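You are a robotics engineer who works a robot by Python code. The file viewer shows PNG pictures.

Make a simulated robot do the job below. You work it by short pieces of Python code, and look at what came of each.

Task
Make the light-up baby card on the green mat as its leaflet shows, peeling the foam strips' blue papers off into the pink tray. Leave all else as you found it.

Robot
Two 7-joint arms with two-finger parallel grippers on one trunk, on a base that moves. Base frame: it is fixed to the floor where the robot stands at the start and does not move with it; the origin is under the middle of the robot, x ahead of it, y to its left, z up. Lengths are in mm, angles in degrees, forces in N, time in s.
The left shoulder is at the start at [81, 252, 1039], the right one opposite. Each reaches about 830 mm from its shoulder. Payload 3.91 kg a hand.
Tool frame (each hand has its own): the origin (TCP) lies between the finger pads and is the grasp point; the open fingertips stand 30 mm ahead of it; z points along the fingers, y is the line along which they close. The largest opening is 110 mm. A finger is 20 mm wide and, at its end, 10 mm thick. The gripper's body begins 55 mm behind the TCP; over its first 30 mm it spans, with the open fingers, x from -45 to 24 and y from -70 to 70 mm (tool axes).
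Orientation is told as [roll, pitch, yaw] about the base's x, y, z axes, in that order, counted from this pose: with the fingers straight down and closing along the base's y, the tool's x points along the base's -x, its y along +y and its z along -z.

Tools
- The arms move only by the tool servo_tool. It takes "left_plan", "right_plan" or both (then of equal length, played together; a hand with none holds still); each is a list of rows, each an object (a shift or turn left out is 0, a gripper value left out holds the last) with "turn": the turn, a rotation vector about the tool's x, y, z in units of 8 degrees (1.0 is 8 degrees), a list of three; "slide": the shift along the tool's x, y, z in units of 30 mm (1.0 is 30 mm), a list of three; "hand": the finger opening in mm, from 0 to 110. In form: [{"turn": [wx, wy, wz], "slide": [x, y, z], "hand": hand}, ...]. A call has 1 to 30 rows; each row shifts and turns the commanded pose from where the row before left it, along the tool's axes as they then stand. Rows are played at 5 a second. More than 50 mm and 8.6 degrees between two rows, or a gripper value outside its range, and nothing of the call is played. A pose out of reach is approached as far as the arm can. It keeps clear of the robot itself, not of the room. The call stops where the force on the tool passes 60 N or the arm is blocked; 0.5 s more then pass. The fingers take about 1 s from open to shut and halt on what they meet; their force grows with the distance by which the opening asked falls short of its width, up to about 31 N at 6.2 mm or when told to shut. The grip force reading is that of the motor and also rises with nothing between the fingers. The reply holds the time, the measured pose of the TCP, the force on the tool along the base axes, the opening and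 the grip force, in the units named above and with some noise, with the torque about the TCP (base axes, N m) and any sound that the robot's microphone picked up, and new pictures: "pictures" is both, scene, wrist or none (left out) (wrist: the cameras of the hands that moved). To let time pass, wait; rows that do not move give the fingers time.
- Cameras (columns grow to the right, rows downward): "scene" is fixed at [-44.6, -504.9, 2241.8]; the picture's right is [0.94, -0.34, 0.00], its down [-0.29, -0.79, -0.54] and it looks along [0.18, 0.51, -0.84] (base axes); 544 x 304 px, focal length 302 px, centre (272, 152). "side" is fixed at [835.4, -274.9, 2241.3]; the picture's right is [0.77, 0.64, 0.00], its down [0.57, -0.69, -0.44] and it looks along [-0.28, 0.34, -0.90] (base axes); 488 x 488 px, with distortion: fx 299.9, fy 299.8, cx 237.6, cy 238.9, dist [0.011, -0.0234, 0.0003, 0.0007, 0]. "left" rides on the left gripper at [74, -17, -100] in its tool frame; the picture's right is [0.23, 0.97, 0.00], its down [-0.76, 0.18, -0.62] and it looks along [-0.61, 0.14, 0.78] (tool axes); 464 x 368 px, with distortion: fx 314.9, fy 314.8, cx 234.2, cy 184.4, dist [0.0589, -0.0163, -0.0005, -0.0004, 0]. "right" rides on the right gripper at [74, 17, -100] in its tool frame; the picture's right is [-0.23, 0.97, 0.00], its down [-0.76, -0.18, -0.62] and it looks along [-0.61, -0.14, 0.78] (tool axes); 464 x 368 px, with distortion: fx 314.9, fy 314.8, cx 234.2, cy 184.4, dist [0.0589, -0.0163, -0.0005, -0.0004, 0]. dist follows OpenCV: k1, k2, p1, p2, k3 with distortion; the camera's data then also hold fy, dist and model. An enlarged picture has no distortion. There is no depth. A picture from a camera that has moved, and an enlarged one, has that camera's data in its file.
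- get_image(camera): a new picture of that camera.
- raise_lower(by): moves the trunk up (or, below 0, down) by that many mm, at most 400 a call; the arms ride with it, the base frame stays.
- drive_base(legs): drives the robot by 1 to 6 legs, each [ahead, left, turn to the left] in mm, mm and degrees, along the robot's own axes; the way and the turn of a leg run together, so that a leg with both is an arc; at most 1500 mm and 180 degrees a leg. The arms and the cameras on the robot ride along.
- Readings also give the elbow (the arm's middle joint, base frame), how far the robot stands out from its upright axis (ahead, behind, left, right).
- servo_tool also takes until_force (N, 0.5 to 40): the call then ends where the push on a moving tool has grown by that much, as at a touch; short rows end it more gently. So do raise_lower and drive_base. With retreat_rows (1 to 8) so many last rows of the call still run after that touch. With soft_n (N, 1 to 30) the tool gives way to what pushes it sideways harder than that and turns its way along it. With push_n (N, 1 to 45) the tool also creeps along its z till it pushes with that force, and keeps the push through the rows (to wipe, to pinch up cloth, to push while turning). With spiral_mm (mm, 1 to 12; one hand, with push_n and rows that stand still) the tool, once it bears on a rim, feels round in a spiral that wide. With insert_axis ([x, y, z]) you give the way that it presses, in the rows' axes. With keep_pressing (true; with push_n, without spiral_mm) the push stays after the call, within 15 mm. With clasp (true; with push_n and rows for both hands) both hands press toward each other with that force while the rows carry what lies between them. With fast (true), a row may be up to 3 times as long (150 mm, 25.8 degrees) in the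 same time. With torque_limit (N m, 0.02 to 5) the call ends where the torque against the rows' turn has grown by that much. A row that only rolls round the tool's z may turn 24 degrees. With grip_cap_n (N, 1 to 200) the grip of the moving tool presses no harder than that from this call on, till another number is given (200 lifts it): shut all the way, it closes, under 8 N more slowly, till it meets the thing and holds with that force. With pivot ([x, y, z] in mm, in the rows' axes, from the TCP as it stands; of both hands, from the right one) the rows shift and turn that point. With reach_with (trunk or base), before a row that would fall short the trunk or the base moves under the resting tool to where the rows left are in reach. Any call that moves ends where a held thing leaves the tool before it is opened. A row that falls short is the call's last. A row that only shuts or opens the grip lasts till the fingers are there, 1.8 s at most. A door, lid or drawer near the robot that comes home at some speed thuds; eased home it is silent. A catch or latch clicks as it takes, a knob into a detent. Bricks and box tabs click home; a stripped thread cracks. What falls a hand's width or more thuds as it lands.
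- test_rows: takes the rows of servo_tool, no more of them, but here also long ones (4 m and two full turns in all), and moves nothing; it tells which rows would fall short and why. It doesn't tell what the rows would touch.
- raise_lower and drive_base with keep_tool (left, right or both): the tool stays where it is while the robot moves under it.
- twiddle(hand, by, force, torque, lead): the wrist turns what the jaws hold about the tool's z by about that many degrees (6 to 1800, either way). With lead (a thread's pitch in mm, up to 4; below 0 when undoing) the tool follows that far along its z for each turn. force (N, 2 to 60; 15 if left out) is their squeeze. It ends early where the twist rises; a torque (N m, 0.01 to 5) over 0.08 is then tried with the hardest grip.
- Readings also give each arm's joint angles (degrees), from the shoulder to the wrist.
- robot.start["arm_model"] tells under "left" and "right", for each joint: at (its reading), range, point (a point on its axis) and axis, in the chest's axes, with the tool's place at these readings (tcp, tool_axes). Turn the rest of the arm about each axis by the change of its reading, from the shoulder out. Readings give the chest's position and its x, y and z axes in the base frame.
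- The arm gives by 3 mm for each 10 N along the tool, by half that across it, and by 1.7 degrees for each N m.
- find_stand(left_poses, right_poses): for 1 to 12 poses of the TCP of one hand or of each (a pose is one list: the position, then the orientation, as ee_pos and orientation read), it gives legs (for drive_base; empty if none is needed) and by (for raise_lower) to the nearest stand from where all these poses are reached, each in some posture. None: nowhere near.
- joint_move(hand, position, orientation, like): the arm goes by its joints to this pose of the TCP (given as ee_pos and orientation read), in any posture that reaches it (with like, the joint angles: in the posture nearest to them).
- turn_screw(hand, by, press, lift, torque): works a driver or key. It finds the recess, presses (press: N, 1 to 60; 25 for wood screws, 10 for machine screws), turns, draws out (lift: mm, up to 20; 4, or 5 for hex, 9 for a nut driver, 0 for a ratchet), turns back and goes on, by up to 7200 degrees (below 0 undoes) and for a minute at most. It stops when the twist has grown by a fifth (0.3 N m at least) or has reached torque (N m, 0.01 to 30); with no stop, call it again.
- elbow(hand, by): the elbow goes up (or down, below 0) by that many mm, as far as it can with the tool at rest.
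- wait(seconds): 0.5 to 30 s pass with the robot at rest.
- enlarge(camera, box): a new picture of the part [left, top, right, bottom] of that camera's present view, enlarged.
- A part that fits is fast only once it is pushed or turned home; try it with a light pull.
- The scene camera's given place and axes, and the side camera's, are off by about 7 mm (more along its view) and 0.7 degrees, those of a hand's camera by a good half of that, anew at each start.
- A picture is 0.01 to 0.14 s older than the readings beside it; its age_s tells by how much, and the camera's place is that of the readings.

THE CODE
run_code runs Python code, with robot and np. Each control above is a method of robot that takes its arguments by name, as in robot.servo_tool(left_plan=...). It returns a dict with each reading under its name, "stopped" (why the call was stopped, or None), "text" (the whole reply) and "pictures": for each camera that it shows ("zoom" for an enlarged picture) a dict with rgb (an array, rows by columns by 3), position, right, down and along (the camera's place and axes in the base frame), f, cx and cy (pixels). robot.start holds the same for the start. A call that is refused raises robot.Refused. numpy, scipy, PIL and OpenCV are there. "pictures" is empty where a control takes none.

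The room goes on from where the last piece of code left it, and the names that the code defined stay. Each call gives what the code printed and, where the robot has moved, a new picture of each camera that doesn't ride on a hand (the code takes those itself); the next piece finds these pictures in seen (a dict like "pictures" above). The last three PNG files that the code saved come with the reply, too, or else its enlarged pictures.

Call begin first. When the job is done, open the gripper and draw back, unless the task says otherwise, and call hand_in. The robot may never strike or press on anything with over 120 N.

Request:
begin()

```text
The code runs in /workdir/runs/start0.
t: 0.0
left_ee_pos: [456.5, 198.6, 987.1]
left_orientation: [0.0, 0.1, 0.0]
left_force: [-0.6, 0.2, 0.2]
left_torque: [0.01, 0.0, 0.02]
left_finger_gap: 110.1
left_grasp_force: 0.1
left_joint angles: [121.3, 41.6, -61.8, 112.8, -80.7, 115.2, -107.2]
left_elbow: [348.0, 456.1, 1041.5]
right_ee_pos: [394.9, -175.9, 1003.9]
right_orientation: [0.0, -0.1, 0.0]
right_force: [0.1, -0.4, -0.5]
right_torque: [0.02, 0.0, 0.01]
right_finger_gap: 110.3
right_grasp_force: 0.0
right_joint angles: [123.8, 40.4, -59.5, 123.1, -72.1, 115.2, -93.2]
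right_elbow: [353.4, -450.5, 1057.2]
trunk travel left (down, up): [-300.0, 214.0]
robot x, y, heading: [-2.5, -0.3, -0.0]
stands out: [504.0, 316.0, 528.0, 523.0]
chest position: [64.5, 0.1, 1050.5]
chest axes: [[0.8328, 0.0, -0.5536], [0.0, 1.0, 0.0], [0.5536, 0.0, 0.8328]]
at 0 s; pictures: scene, side
```

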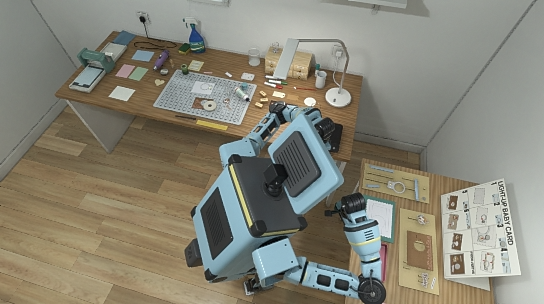

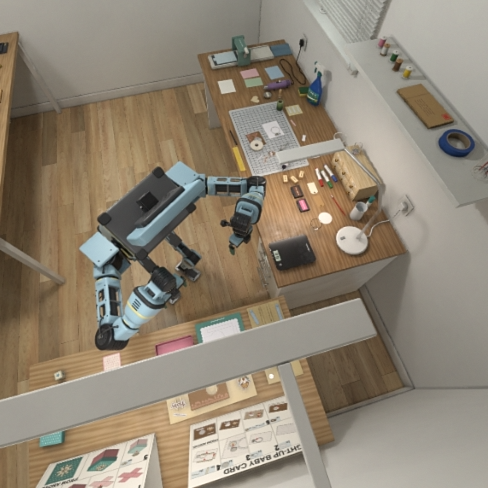

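```python
from PIL import Image
def save(p,name):
    Image.fromarray(p['rgb'] if isinstance(p,dict) else p).save(name)
r=robot.enlarge(camera='scene',box=[430,170,540,290]); save(r['pictures']['zoom'],'a.png')
print(r['text'])
r=robot.enlarge(camera='scene',box=[340,150,460,304]); save(r['pictures']['zoom'],'b.png')
r=robot.enlarge(camera='side',box=[130,290,330,488]); save(r['pictures']['zoom'],'c.png')
print(robot.start['arm_model'])
```

```text
2.53 times; it has an f, cx and cy of its own
{'left': {'at': [121.28, 41.64, -61.81, 112.77, -80.74, 115.16, -107.21], 'range': [[-66.0, 170.0], [-23.0, 147.0], [-147.0, 147.0], [2.0, 144.0], [-164.0, 164.0], [-115.0, 115.0], [-172.0, 172.0]], 'point': [[20.0, 182.0, 0.0], [20.0, 252.0, 0.0], [83.8, 318.3, 38.7], [240.2, 453.4, 150.4], [259.7, 379.1, 218.7], [257.2, 198.5, 323.7], [287.6, 198.5, 277.9]], 'axis': [[0.0, -1.0, 0.0], [-0.5192, 0.0, 0.8546], [-0.6387, -0.6645, -0.388], [0.7259, -0.3531, -0.5903], [0.0118, 0.8645, -0.5025], [0.7955, 0.2963, 0.5285], [-0.5534, -0.0001, 0.8329]], 'slides': [False, False, False, False, False, False, False], 'tcp': [362.4, 198.5, 165.4], 'tool_axes': [[-0.8329, -0.0005, -0.5534], [-0.0005, 1.0, -0.0002], [0.5534, 0.0001, -0.8329]]}, 'right': {'at': [123.77, 40.38, -59.53, 123.14, -72.08, 115.16, -93.2], 'range': [[-66.0, 170.0], [-23.0, 147.0], [-147.0, 147.0], [2.0, 144.0], [-164.0, 164.0], [-115.0, 115.0], [-172.0, 172.0]], 'point': [[20.0, -182.0, 0.0], [20.0, -252.0, 0.0], [83.2, -316.7, 42.3], [236.2, -447.9, 162.9], [236.1, -364.5, 223.0], [195.6, -175.7, 302.6], [226.2, -175.7, 256.9]], 'axis': [[0.0, -1.0, 0.0], [0.5559, 0.0, -0.8313], [0.6333, -0.6478, 0.4235], [-0.7521, -0.3863, 0.5339], [-0.1936, 0.904, 0.3813], [-0.8308, 0.0556, -0.5538], [0.5546, -0.0006, -0.8321]], 'slides':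 [False, False, False, False, False, False, False], 'tcp': [301.0, -175.8, 144.5], 'tool_axes': [[-0.8321, -0.0002, -0.5546], [0.0002, 1.0, -0.0007], [0.5546, -0.0006, -0.8321]]}}
at 0 s; pictures: a.png, b.png, c.png
```

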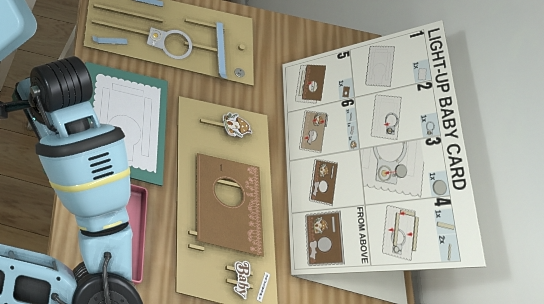

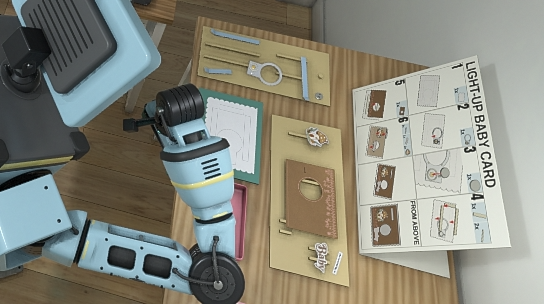

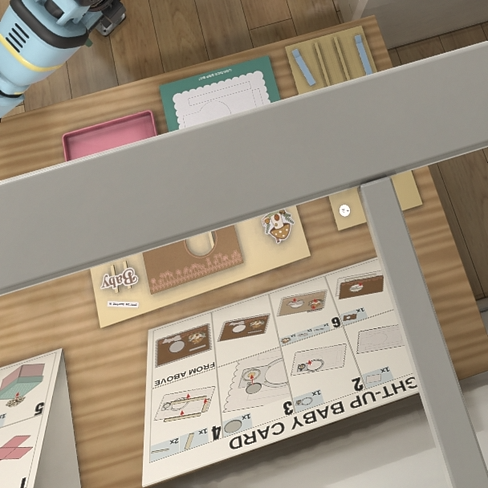

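```python
import cv2
r=robot.enlarge(camera='scene',box=[438,176,526,282]); p=r['pictures']['zoom']; print(p['rgb'].shape, r['text'])
save(np.rot90(p['rgb']).copy(),'a.png')
r=robot.enlarge(camera='side',box=[180,390,310,488]); p=r['pictures']['zoom']; save(cv2.resize(np.rot90(p['rgb'],2).copy(),None,fx=2,fy=2),'b.png')
a=robot.get_image(camera='left')['pictures']['left'];b=robot.get_image(camera='right')['pictures']['right']
save(np.hstack([a['rgb'],b['rgb']]),'c.png')
print({k:v for k,v in a.items() if k!='rgb'})
print({k:v for k,v in robot.start.items() if k not in('pictures','arm_model')})
```

```text
(304, 544, 3) 2.87 times; it has an f, cx and cy of its own
{'position': array([ 383.7,  181.1, 1087.6]), 'right': array([-2.282e-01,  9.736e-01,  2.000e-04]), 'down': array([0.7624, 0.1785, 0.622 ]), 'along': array([ 0.6056,  0.142 , -0.783 ]), 'f': 314.9, 'cx': 234.2, 'cy': 184.4, 'fy': 314.8, 'dist': array([ 0.0589, -0.0163, -0.0005, -0.0004,  0.    ]), 'model': 'radial', 'age_s': 0.02}
{'stopped': None, 'text': 't: 0.0\nleft_ee_pos: [456.5, 198.6, 987.1]\nleft_orientation: [0.0, 0.1, 0.0]\nleft_force: [-0.6, 0.2, 0.2]\nleft_torque: [0.01, 0.0, 0.02]\nleft_finger_gap: 110.1\nleft_grasp_force: 0.1\nleft_joint angles: [121.3, 41.6, -61.8, 112.8, -80.7, 115.2, -107.2]\nleft_elbow: [348.0, 456.1, 1041.5]\nright_ee_pos: [394.9, -175.9, 1003.9]\nright_orientation: [0.0, -0.1, 0.0]\nright_force: [0.1, -0.4, -0.5]\nright_torque: [0.02, 0.0, 0.01]\nright_finger_gap: 110.3\nright_grasp_force: 0.0\nright_joint angles: [123.8, 40.4, -59.5, 123.1, -72.1, 115.2, -93.2]\nright_elbow: [353.4, -450.5, 1057.2]\ntrunk travel left (down, up): [-300.0, 214.0]\nrobot x, y, heading: [-2.5, -0.3, -0.0]\nstands out: [504.0, 316.0, 528.0, 523.0]\nchest position: [64.5, 0.1, 1050.5]\nchest axes: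 [[0.8328, 0.0, -0.5536], [0.0, 1.0, 0.0], [0.5536, 0.0, 0.8328]]', 't': 0.0, 'left_ee_pos': [456.5, 198.6, 987.1], 'left_orientation': [0.0, 0.1, 0.0], 'left_force': [-0.6, 0.2, 0.2], 'left_torque': [0.01, 0.0, 0.02], 'left_finger_gap': 110.1, 'left_grasp_force': 0.1, 'left_joint angles': [121.3, 41.6, -61.8, 112.8, -80.7, 115.2, -107.2], 'left_elbow': [348.0, 456.1, 1041.5], 'right_ee_pos': [394.9, -175.9, 1003.9], 'right_orientation': [0.0, -0.1, 0.0], 'right_force': [0.1, -0.4, -0.5], 'right_torque': [0.02, 0.0, 0.01], 'right_finger_gap': 110.3, 'right_grasp_force': 0.0, 'right_joint angles': [123.8, 40.4, -59.5, 123.1, -72.1, 115.2, -93.2], 'right_elbow': [353.4, -450.5, 1057.2], 'trunk travel left (down, up)': [-300.0, 214.0], 'robot x, y, heading': [-2.5, -0.3, -0.0], 'stands out': [504.0, 316.0, 528.0, 523.0], 'chest position': [64.5, 0.1, 1050.5], 'chest axes': [[0.8328, 0.0, -0.5536], [0.0, 1.0, 0.0], [0.5536, 0.0, 0.8328]]}
at 0 s; pictures: a.png, b.png, c.png
```

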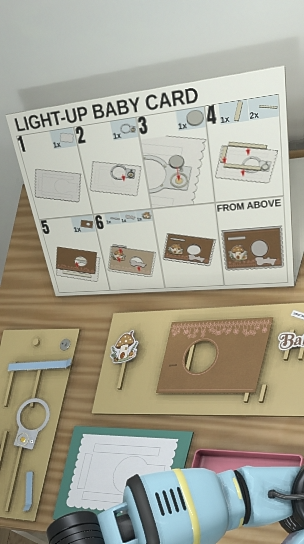

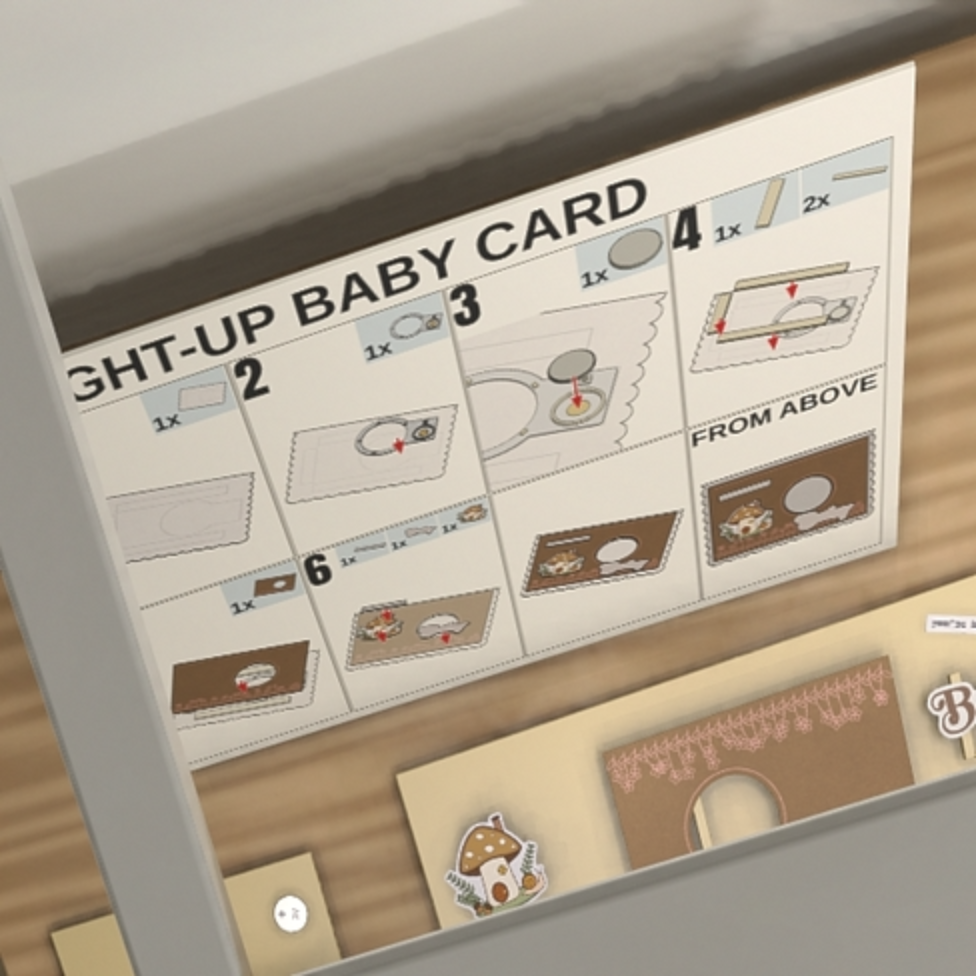

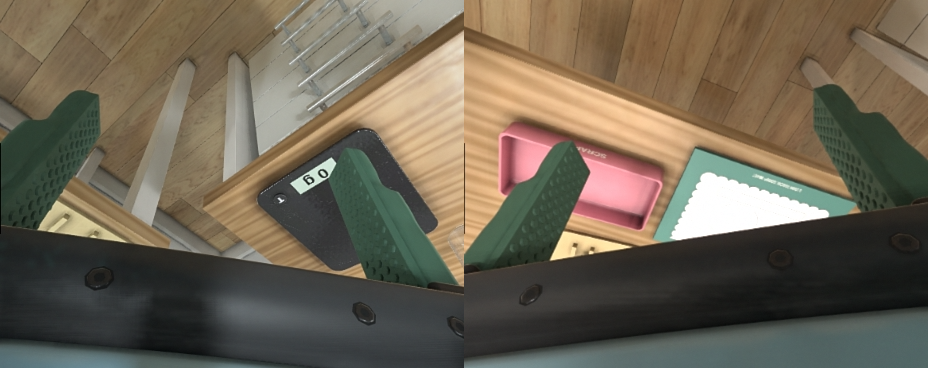

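```python
from scipy.spatial.transform import Rotation as Rot
def Kd(p):
    K=np.array([[p['f'],0,p['cx']],[0,p.get('fy',p['f']),p['cy']],[0,0,1.]]); d=np.array(p.get('dist',np.zeros(5)),float); return K,d
def Rc(p): return np.array([p['right'],p['down'],p['along']],float)
def ray(p,u,v):
    K,d=Kd(p); x=cv2.undistortPoints(np.array([[[u,v]]],float),K,d)[0,0]
    r=Rc(p).T@np.array([x[0],x[1],1.]); return np.array(p['position'],float), r/np.linalg.norm(r)
def onz(p,u,v,z):
    o,r=ray(p,u,v); return o+r*(z-o[2])/r[2]
def proj(p,P):
    P=np.asarray(P,float); sh=P.shape[:-1]; Q=(P.reshape(-1,3)-np.array(p['position']))@Rc(p).T
    K,d=Kd(p); x=Q[:,0]/Q[:,2]; y=Q[:,1]/Q[:,2]; r2=x*x+y*y
    k=1+d[0]*r2+d[1]*r2**2+d[4]*r2**3
    xd=x*k+2*d[2]*x*y+d[3]*(r2+2*x*x); yd=y*k+d[2]*(r2+2*y*y)+2*d[3]*x*y
    uv=np.stack([K[0,0]*xd+K[0,2],K[1,1]*yd+K[1,2]],-1)
    uv[(Q[:,2]<=0)|(r2>2.2)]=-1e4
    return uv.reshape(sh+(2,))
def tri(*rays):
    A=np.zeros((3,3));b=np.zeros(3)
    for o,r in rays:
        M=np.eye(3)-np.outer(r,r);A+=M;b+=M@o
    P=np.linalg.solve(A,b); return P,[float(np.linalg.norm(np.cross(P-o,r))) for o,r in rays]
S=robot.start['pictures']['scene']; D=robot.start['pictures']['side']
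z1=robot.enlarge(camera='scene',box=[340,150,460,304])['pictures']['zoom']
z2=robot.enlarge(camera='side',box=[130,290,330,488])['pictures']['zoom']
print(tri(ray(z1,307,130),ray(z2,278,226)))
print(tri(ray(z1,197,17),ray(z2,375,17)))
print(tri(ray(z1,263,103),ray(z2,270,57)))
print(tri(ray(z1,317,96),ray(z2,345,210)))
print(tri(ray(z1,348,286),ray(z2,99,327)))
```

```text
(array([ 844.08276807, -238.44385619,  775.81548044]), [7.437615377173768, 7.437615377173767])
(array([755.29259924, 182.9753639 , 753.97563825]), [5.337569513506221, 5.337569513506132])
(array([ 673.80830082, -112.39156531,  958.07921366]), [61.11571203498996, 61.11571203499001])
(array([ 925.81284638, -152.10874763,  769.3150903 ]), [6.139458788402106, 6.139458788402086])
(array([ 709.41498635, -568.58052046,  780.99332971]), [5.604972242113678, 5.604972242113906])
at 0 s; pictures: 009_zoom.png, 010_zoom.png
```

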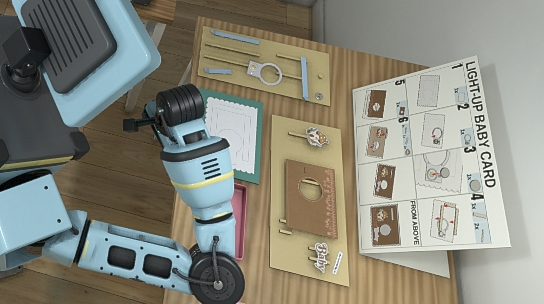

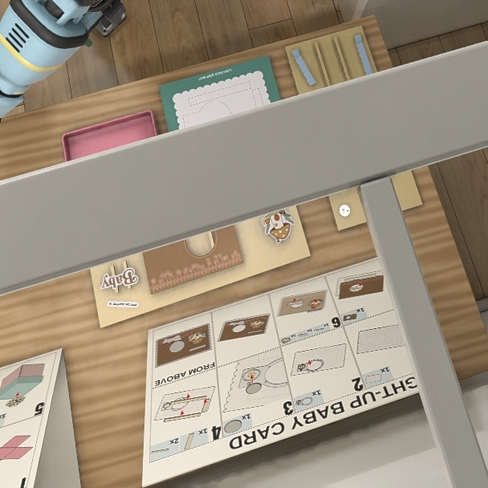

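```python
def ortho(p,c,ang,w,h,s,z,grid=None,interp=cv2.INTER_CUBIC):
    # picture up = direction ang (deg); c centre xy; w,h mm; s px/mm
    a=np.radians(ang); up=np.array([np.cos(a),np.sin(a)]); rt=np.array([np.sin(a),-np.cos(a)])
    W,H=int(w*s),int(h*s)
    U,V=np.meshgrid((np.arange(W)-W/2)/s,-(np.arange(H)-H/2)/s)
    P=np.zeros((H,W,3));P[...,:2]=np.array(c[:2])+U[...,None]*rt+V[...,None]*up;P[...,2]=z
    uv=proj(p,P).astype(np.float32)
    return cv2.remap(p['rgb'],uv[...,0],uv[...,1],interp)
def gridxy(im,c,s,step):
    H,W=im.shape[:2]
    for x in range(-2000,2001,step):
        v=int(H/2-(x-c[0])*s); u=int(W/2-(x-c[1])*s)
        if 0<=v<H: cv2.line(im,(0,v),(W,v),(255,0,0),1); cv2.putText(im,'x%d'%x,(2,v-2),0,0.4,(255,255,0),1)
        if 0<=u<W: cv2.line(im,(u,0),(u,H),(255,0,0),1); cv2.putText(im,'y%d'%x,(u+2,12),0,0.4,(255,255,0),1)
    return im
save(gridxy(ortho(D,[500,0],0,2200,1800,0.45,765),[500,0],0.45,200),'a.png')
save(gridxy(ortho(z1,[750,-200],0,1000,800,1,765),[750,-200],1,100),'b.png')
```

```text
at 0 s; pictures: a.png, b.png
```

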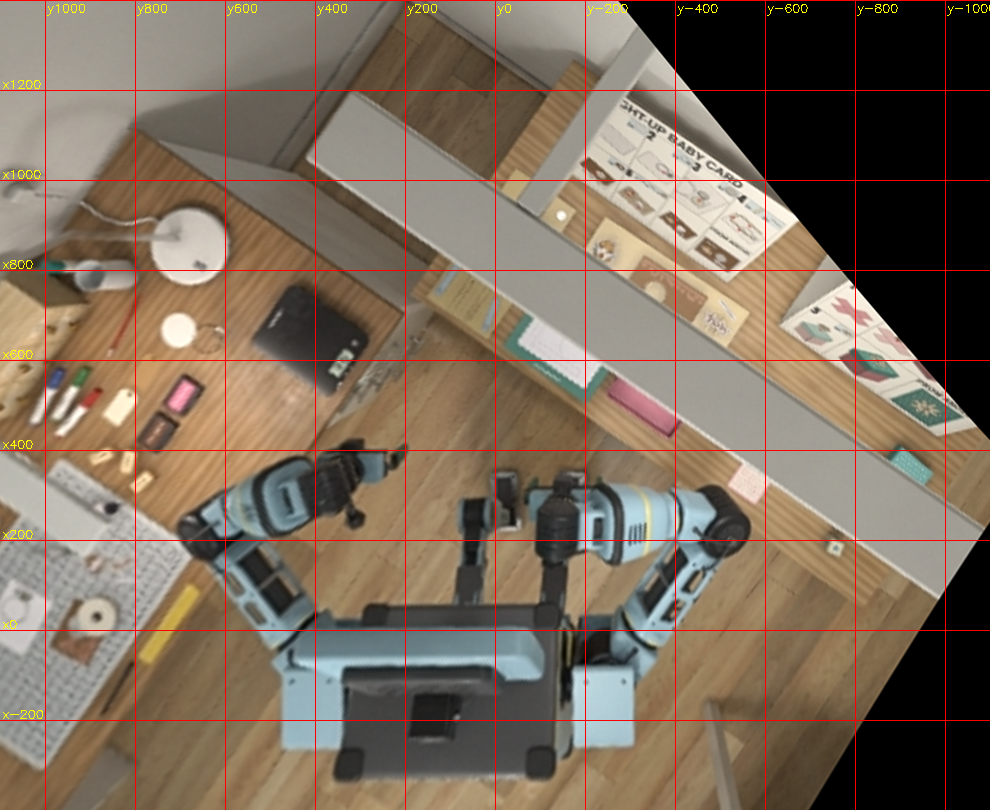

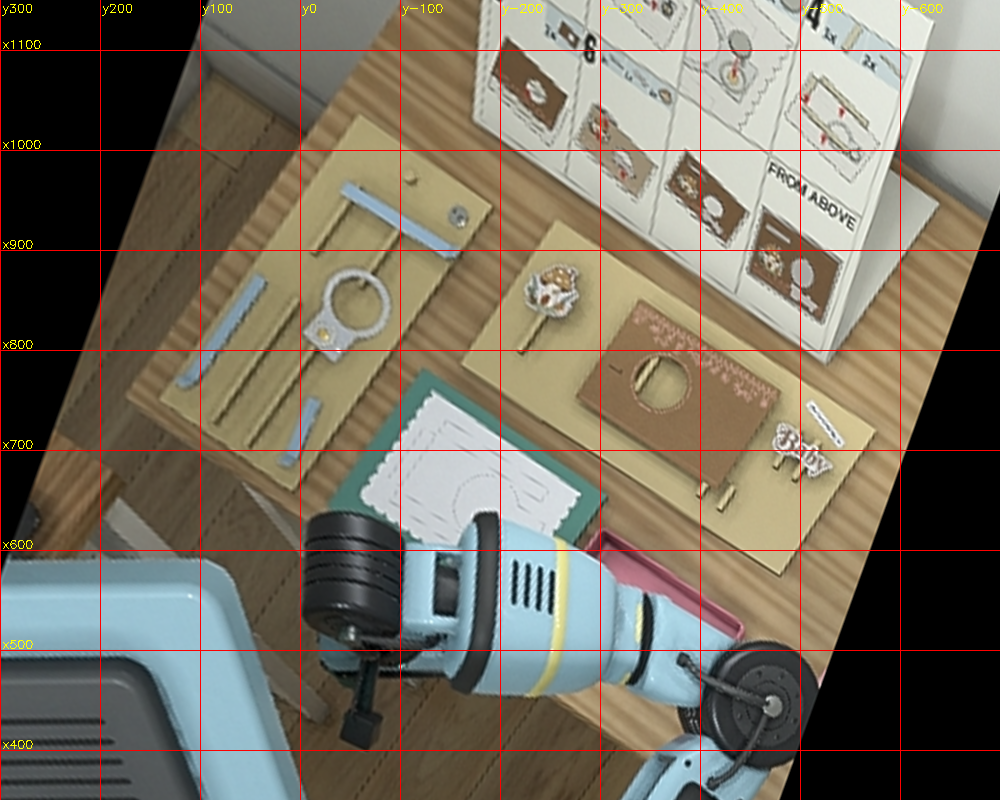

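```python
r=robot.drive_base(legs=[[0,0,-35],[100,190,0]]); print(r['text'])
```

```text
t: 4.3
left_ee_pos: [678.6, -1.6, 987.4]
left_orientation: [0.0, 0.0, -35.0]
left_force: [0.7, 0.4, 0.3]
left_torque: [0.03, 0.01, 0.01]
left_finger_gap: 110.1
left_grasp_force: 0.1
left_joint angles: [121.3, 41.6, -61.8, 112.8, -80.7, 115.2, -107.2]
left_elbow: [735.9, 267.1, 1042.9]
right_ee_pos: [412.7, -271.8, 1003.5]
right_orientation: [0.0, -0.1, -35.0]
right_force: [0.1, 0.0, 1.0]
right_torque: [0.0, 0.0, 0.0]
right_finger_gap: 110.3
right_grasp_force: 0.1
right_joint angles: [123.8, 40.4, -59.5, 123.1, -72.1, 115.2, -93.2]
right_elbow: [220.4, -466.6, 1051.9]
trunk travel left (down, up): [-300.0, 214.0]
robot x, y, heading: [189.8, 100.6, -34.9]
stands out: [504.0, 316.0, 529.0, 523.0]
chest position: [242.8, 61.3, 1049.9]
chest axes: [[0.6815, -0.4785, -0.5537], [0.5745, 0.8185, -0.0003], [0.4533, -0.3179, 0.8327]]
at 4 s; pictures: scene, side
```

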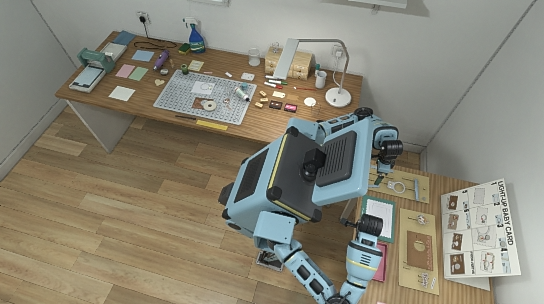

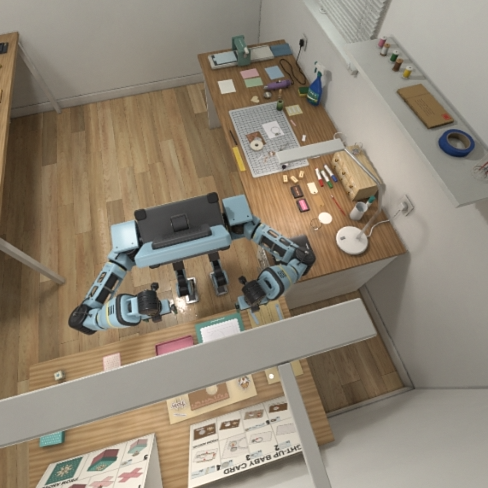

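```python
TH=-35.0
RD=Rot.from_euler('z',TH,degrees=True).as_matrix()   # desk->base
R0=np.diag([-1.,1,-1])
def toD(p):
    q=dict(p)
    for k in('position','right','down','along'): q[k]=RD.T@np.array(p[k],float)
    return q
def ori(roll=0,pitch=0,yaw=0): return Rot.from_euler('xyz',[roll,pitch,yaw],degrees=True).as_matrix()@R0
def eul(R): return Rot.from_matrix(R@R0).as_euler('xyz',degrees=True)
ST={}
def upd(r):
    ST.update({k:v for k,v in r.items() if k not in('pictures',)}); return r
def pose(h,r=None):
    r=r or ST
    return RD.T@np.array(r[h+'_ee_pos'],float), RD.T@ori(*r[h+'_orientation'])
def show(h=None):
    for k in ([h] if h else ['left','right']):
        p,R=pose(k); print(k,'p',p.round(1),'e',eul(R).round(1),'F',(RD.T@np.array(ST[k+'_force'])).round(1),'gap',ST[k+'_finger_gap'],'gf',ST[k+'_grasp_force'],'q',ST[k+'_joint angles'],'stop',ST.get('stopped'))
def rows_to(p0,Ra,p1,Rb,step=30,astep=7,n=None,hand=None):
    rv=Rot.from_matrix(Ra.T@Rb).as_rotvec(); ang=np.degrees(np.linalg.norm(rv)); d=np.array(p1,float)-p0
    n=n or max(1,int(np.ceil(max(np.linalg.norm(d)/step,ang/astep))))
    rows=[];R=Ra.copy()
    for i in range(n):
        row={'slide':list(map(float,R.T@d/n/30)),'turn':list(map(float,np.degrees(rv)/n/8))}
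        if hand is not None: row['hand']=float(hand)
        rows.append(row); R=R@Rot.from_rotvec(rv/n).as_matrix()
    return rows
def snap(h): return toD(robot.get_image(camera=h)['pictures'][h])
def zoom(h,box): return toD(robot.enlarge(camera=h,box=[float(b) for b in box])['pictures']['zoom'])
def base_pose(p,R): return list(map(float,RD@np.array(p,float)))+list(map(float,eul(RD@R)))
upd(r); show()
a=snap('left');b=snap('right')
save(cv2.resize(np.hstack([a['rgb'][::-1,::-1],b['rgb'][::-1,::-1]]),None,fx=2,fy=2,interpolation=cv2.INTER_CUBIC),'a.png')
print(robot.get_image(camera='left').keys())
```

```text
left p [556.8 387.9 987.4] e [0. 0. 0.] F [0.3 0.7 0.3] gap 110.1 gf 0.1 q [121.3, 41.6, -61.8, 112.8, -80.7, 115.2, -107.2] stop None
right p [ 494.    14.1 1003.5] e [-0.  -0.1 -0. ] F [0.1 0.1 1. ] gap 110.3 gf 0.1 q [123.8, 40.4, -59.5, 123.1, -72.1, 115.2, -93.2] stop None
dict_keys(['stopped', 'text', 'taken', 'pictures'])
at 4 s; pictures: a.png
```

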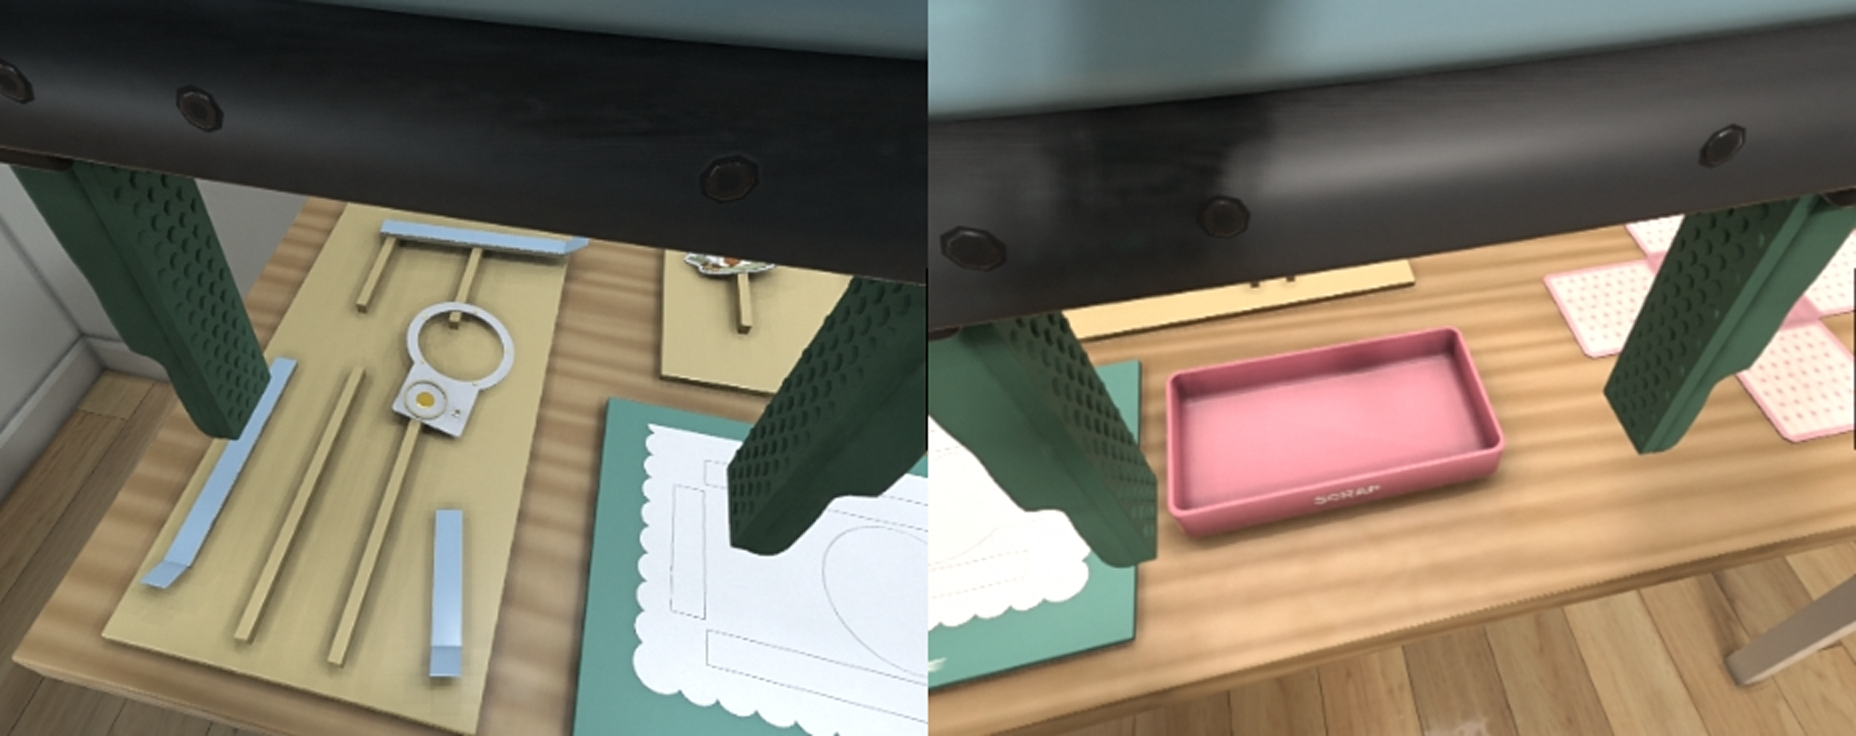

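```python
def sv(p,name,fx=2):
    im=p['rgb'] if isinstance(p,dict) else p
    save(cv2.resize(np.ascontiguousarray(im[::-1,::-1]),None,fx=fx,fy=fx,interpolation=cv2.INTER_CUBIC),name)
def zat(h,P,w,pic=None):
    pic=pic or snap(h); u,v=proj(pic,P); hh=w*368/464
    u=np.clip(u,w/2,464-w/2); v=np.clip(v,hh/2,368-hh/2)
    return zoom(h,[u-w/2,v-hh/2,u+w/2,v+hh/2])
L0=a
za=zoom('left',[190,135,290,225]); sv(za,'a.png')
zb=zoom('left',[160,190,300,275]); sv(zb,'b.png')
zc=zoom('left',[200,10,400,130]); sv(zc,'c.png')
```

```text
at 4 s; pictures: a.png, b.png, c.png
```

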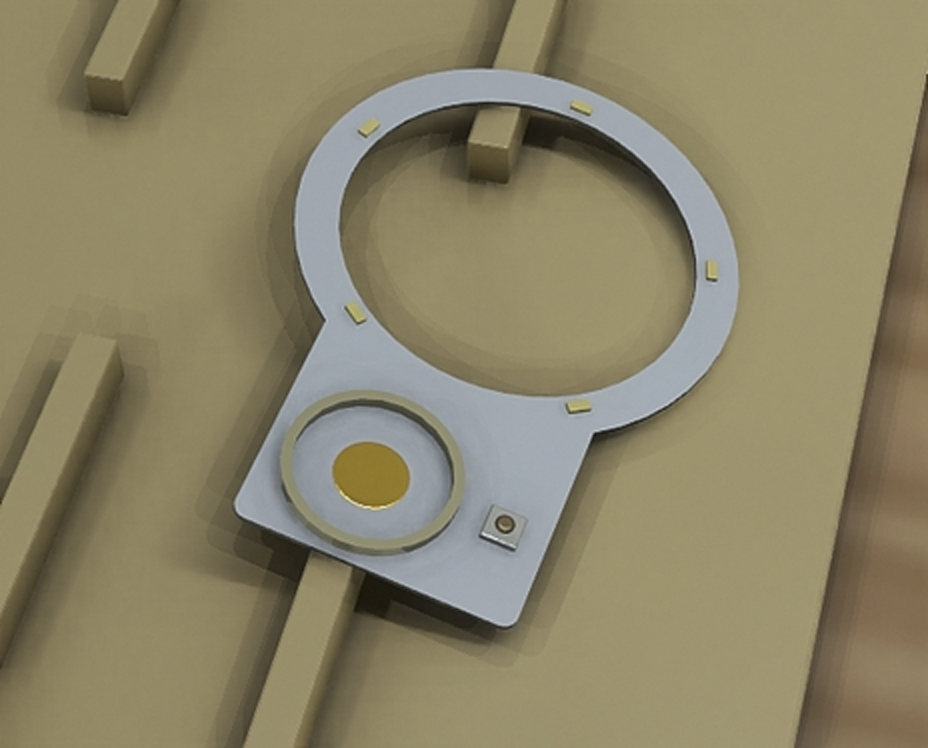

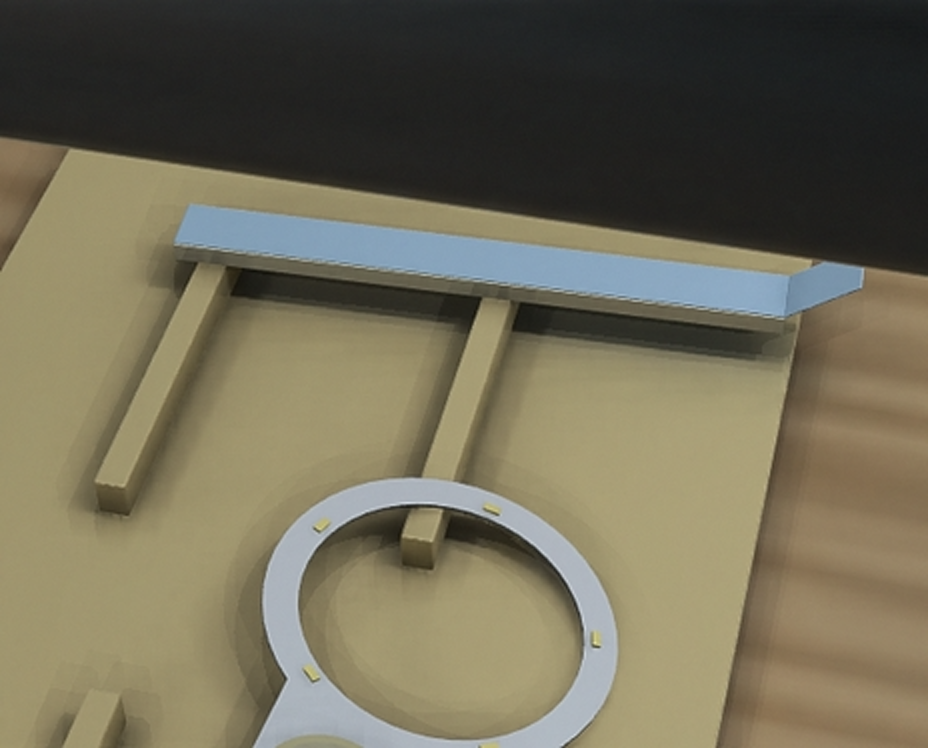

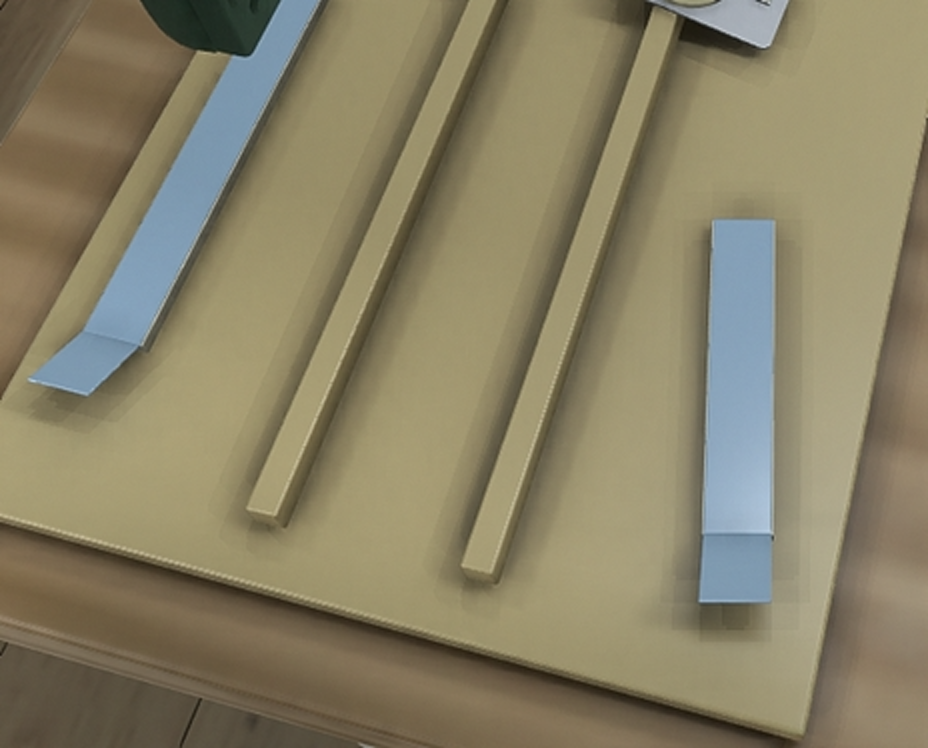

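```python
def test(h,p,R,frm=None):
    p0,Ra=frm or pose(h)
    rows=rows_to(p0,Ra,p,R,step=60,astep=12)
    r=robot.test_rows(**{h+'_plan':rows[:30]}); return r['text']
def servo(h,rows,**kw):
    r=robot.servo_tool(**{h+'_plan':rows},**kw); upd(r); return r
def go(h,p,R=None,step=30,astep=7,hand=None,fix=0,quiet=False,n=None,**kw):
    p0,Ra=pose(h); R=Ra if R is None else R
    rows=rows_to(p0,Ra,p,R,step,astep,hand=hand,n=n)
    for i in range(0,len(rows),30):
        r=servo(h,rows[i:i+30],**kw)
        if r['stopped']: print('STOP',r['stopped']); break
    for i in range(fix):
        if r['stopped']: break
        p0,Ra=pose(h); r=servo(h,rows_to(p0,Ra,p,R,n=1))
    if not quiet: show(h)
    return r
print(test('right',[680,130,980],ori(0,-50,0)))
```

```text
every row is in reach
at 4 s; pictures: scene, side
```

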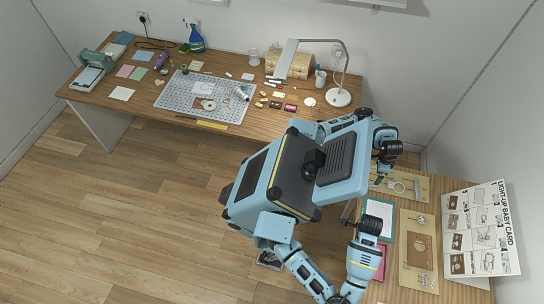

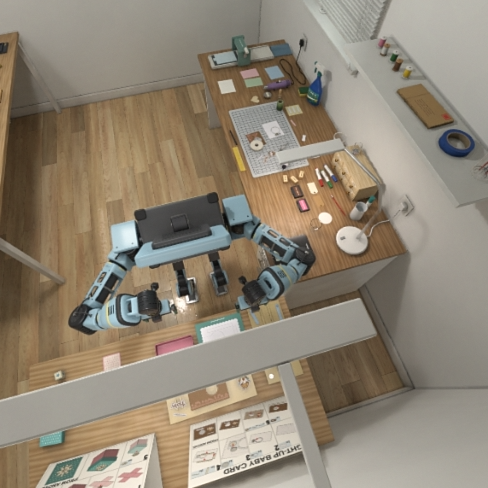

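```python
go('right',[700,200,1000],ori(0,-45,5))
b=snap('right'); sv(b,'a.png')
```

```text
right p [ 700.1  199.5 1000.2] e [ -0.  -45.1   4.8] F [-0.1  0.3 -0.2] gap 110.3 gf 0.1 q [133.8, 13.8, -87.3, 96.9, -123.4, 84.9, -100.7] stop None
at 7 s; pictures: scene, side, a.png
```

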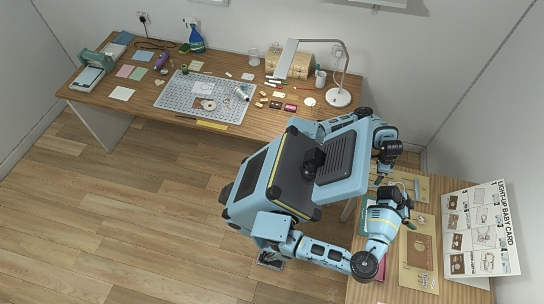

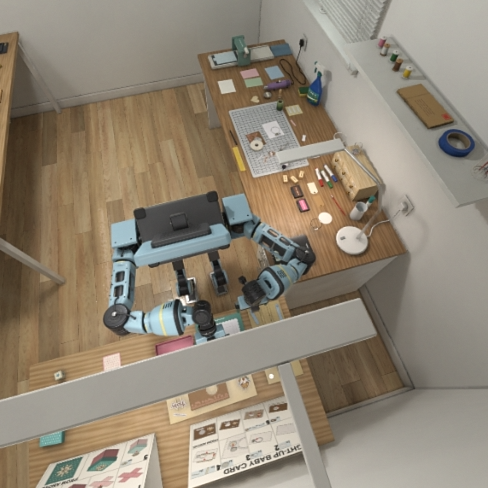

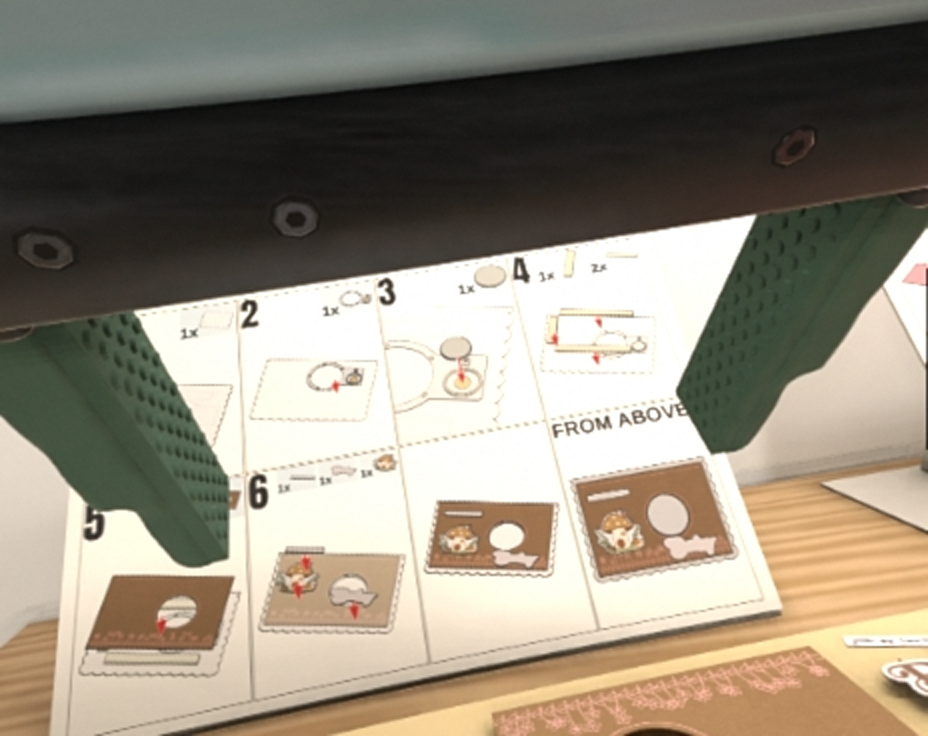

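```python
def zv(h,x0,y0,x1,y1):  # box in the flipped 2x view
    return zoom(h,[464-x1/2,368-y1/2,464-x0/2,368-y0/2])
Lp={}
Lp['top']=zv('right',560,440,750,595); sv(Lp['top'],'a.png')
Lp['4']=zv('right',505,235,700,400); sv(Lp['4'],'b.png')
Lp['23']=zv('right',235,250,535,460); sv(Lp['23'],'c.png')
```

```text
at 7 s; pictures: a.png, b.png, c.png
```

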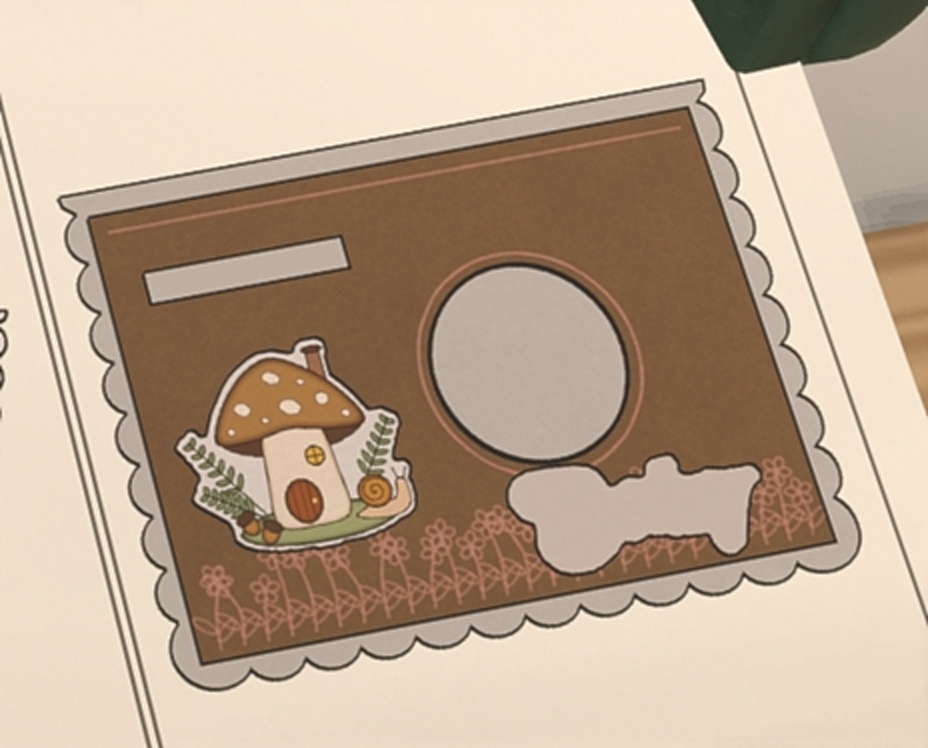

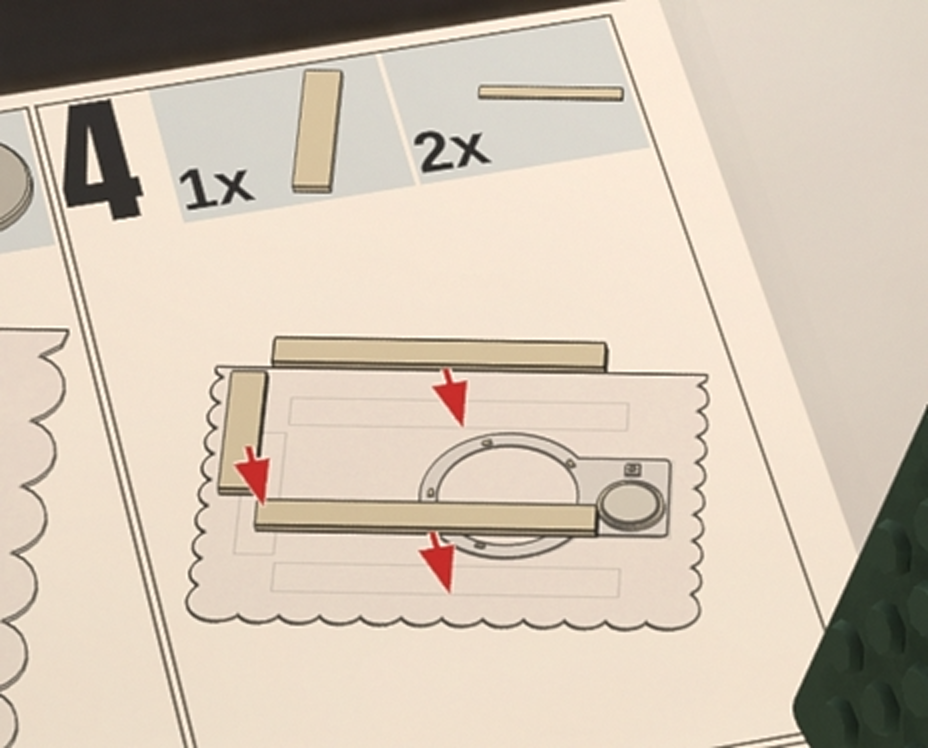

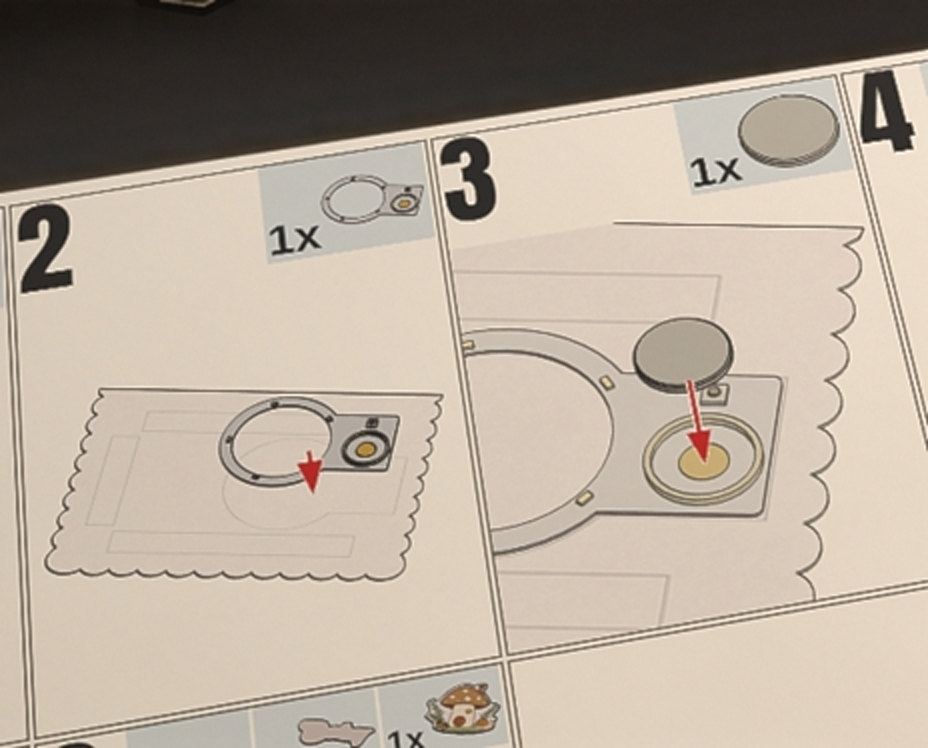

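```python
Lp['5']=zv('right',60,520,260,700); sv(Lp['5'],'a.png')
Lp['6']=zv('right',235,440,435,650); sv(Lp['6'],'b.png')
Lp['7']=zv('right',410,470,570,600); sv(Lp['7'],'c.png')
```

```text
at 7 s; pictures: a.png, b.png, c.png
```

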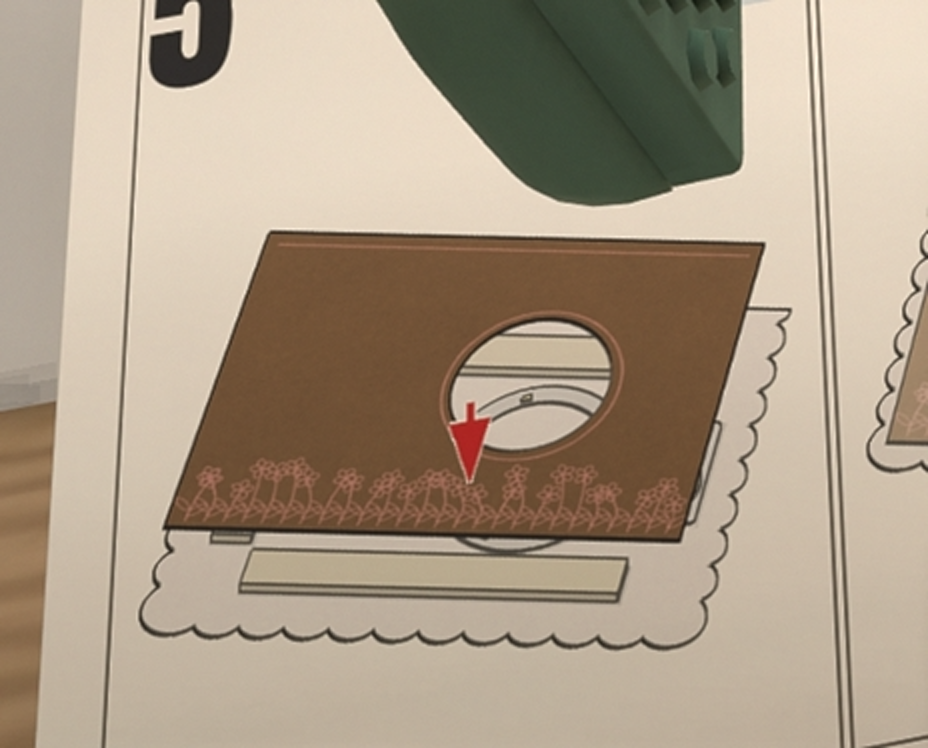

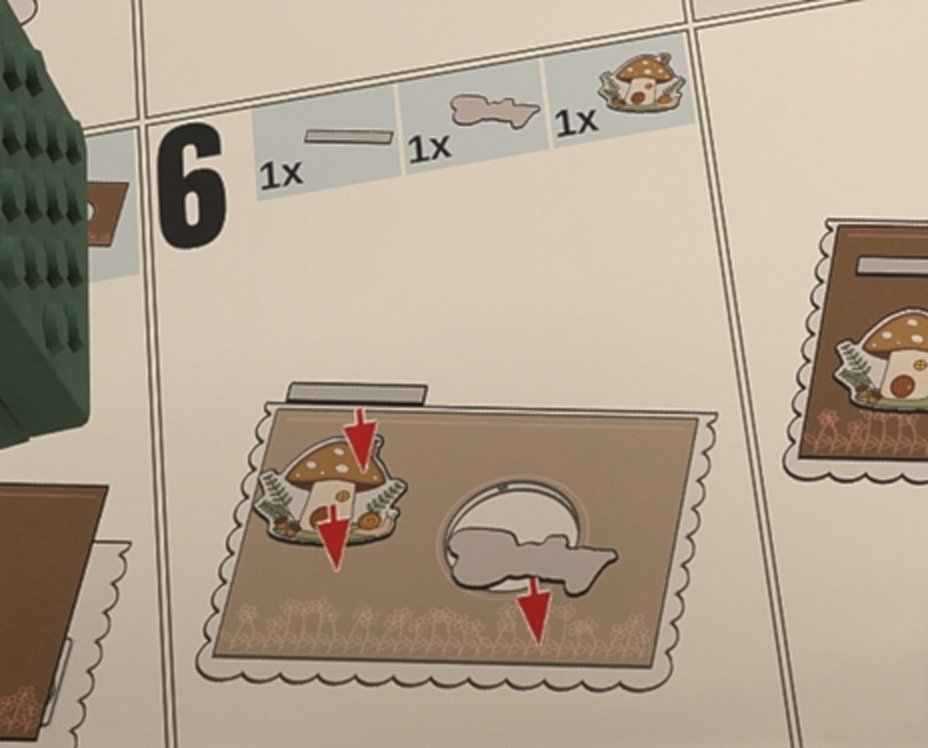

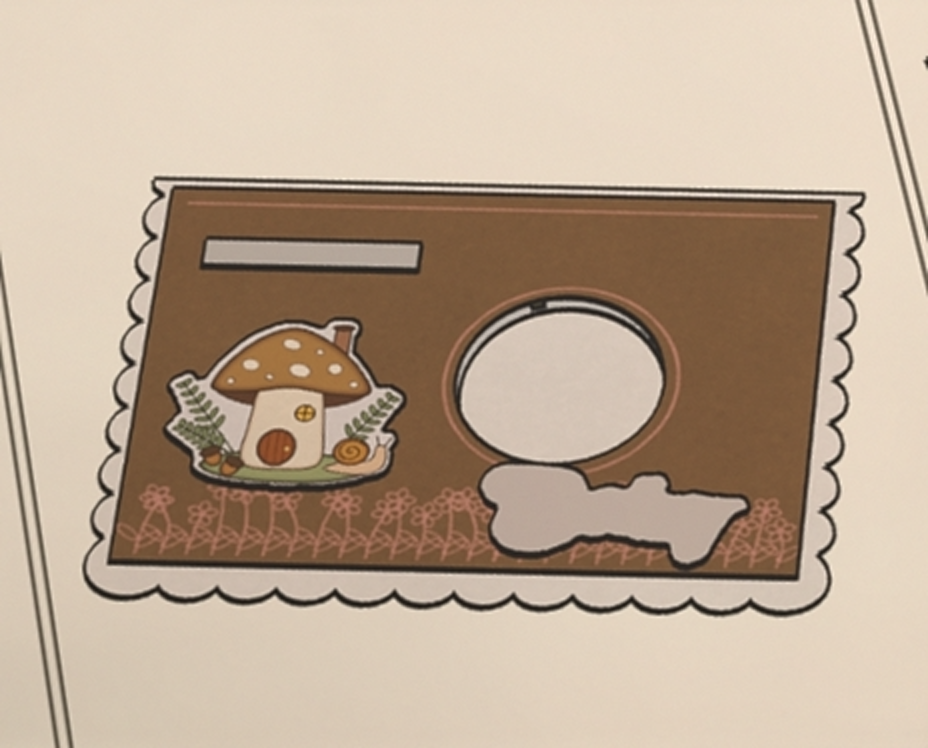

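```python
print(test('right',[660,130,930],ori(0,0,0)))
go('right',[660,130,930],ori(0,0,0))
R1=snap('right'); sv(R1,'a.png')
print(test('left',[720,420,900],ori(0,0,0)))
go('left',[720,420,900],ori(0,0,0))
L1=snap('left'); sv(L1,'b.png')
```

```text
every row is in reach
right p [661.  130.7 929.4] e [ 0.2 -0.1 -0. ] F [0.6 0.2 0.7] gap 110.3 gf 0.0 q [126.4, 17.1, -81.5, 81.7, -88.3, 99.5, -115.1] stop None
every row is in reach
left p [721.1 420.3 900.6] e [ 0.1  0.1 -0.1] F [ 0.2 -0.6  1. ] gap 110.1 gf 0.0 q [126.0, 33.7, -83.7, 75.5, -90.0, 97.8, -138.1] stop None
at 11 s; pictures: scene, side, a.png, b.png
```

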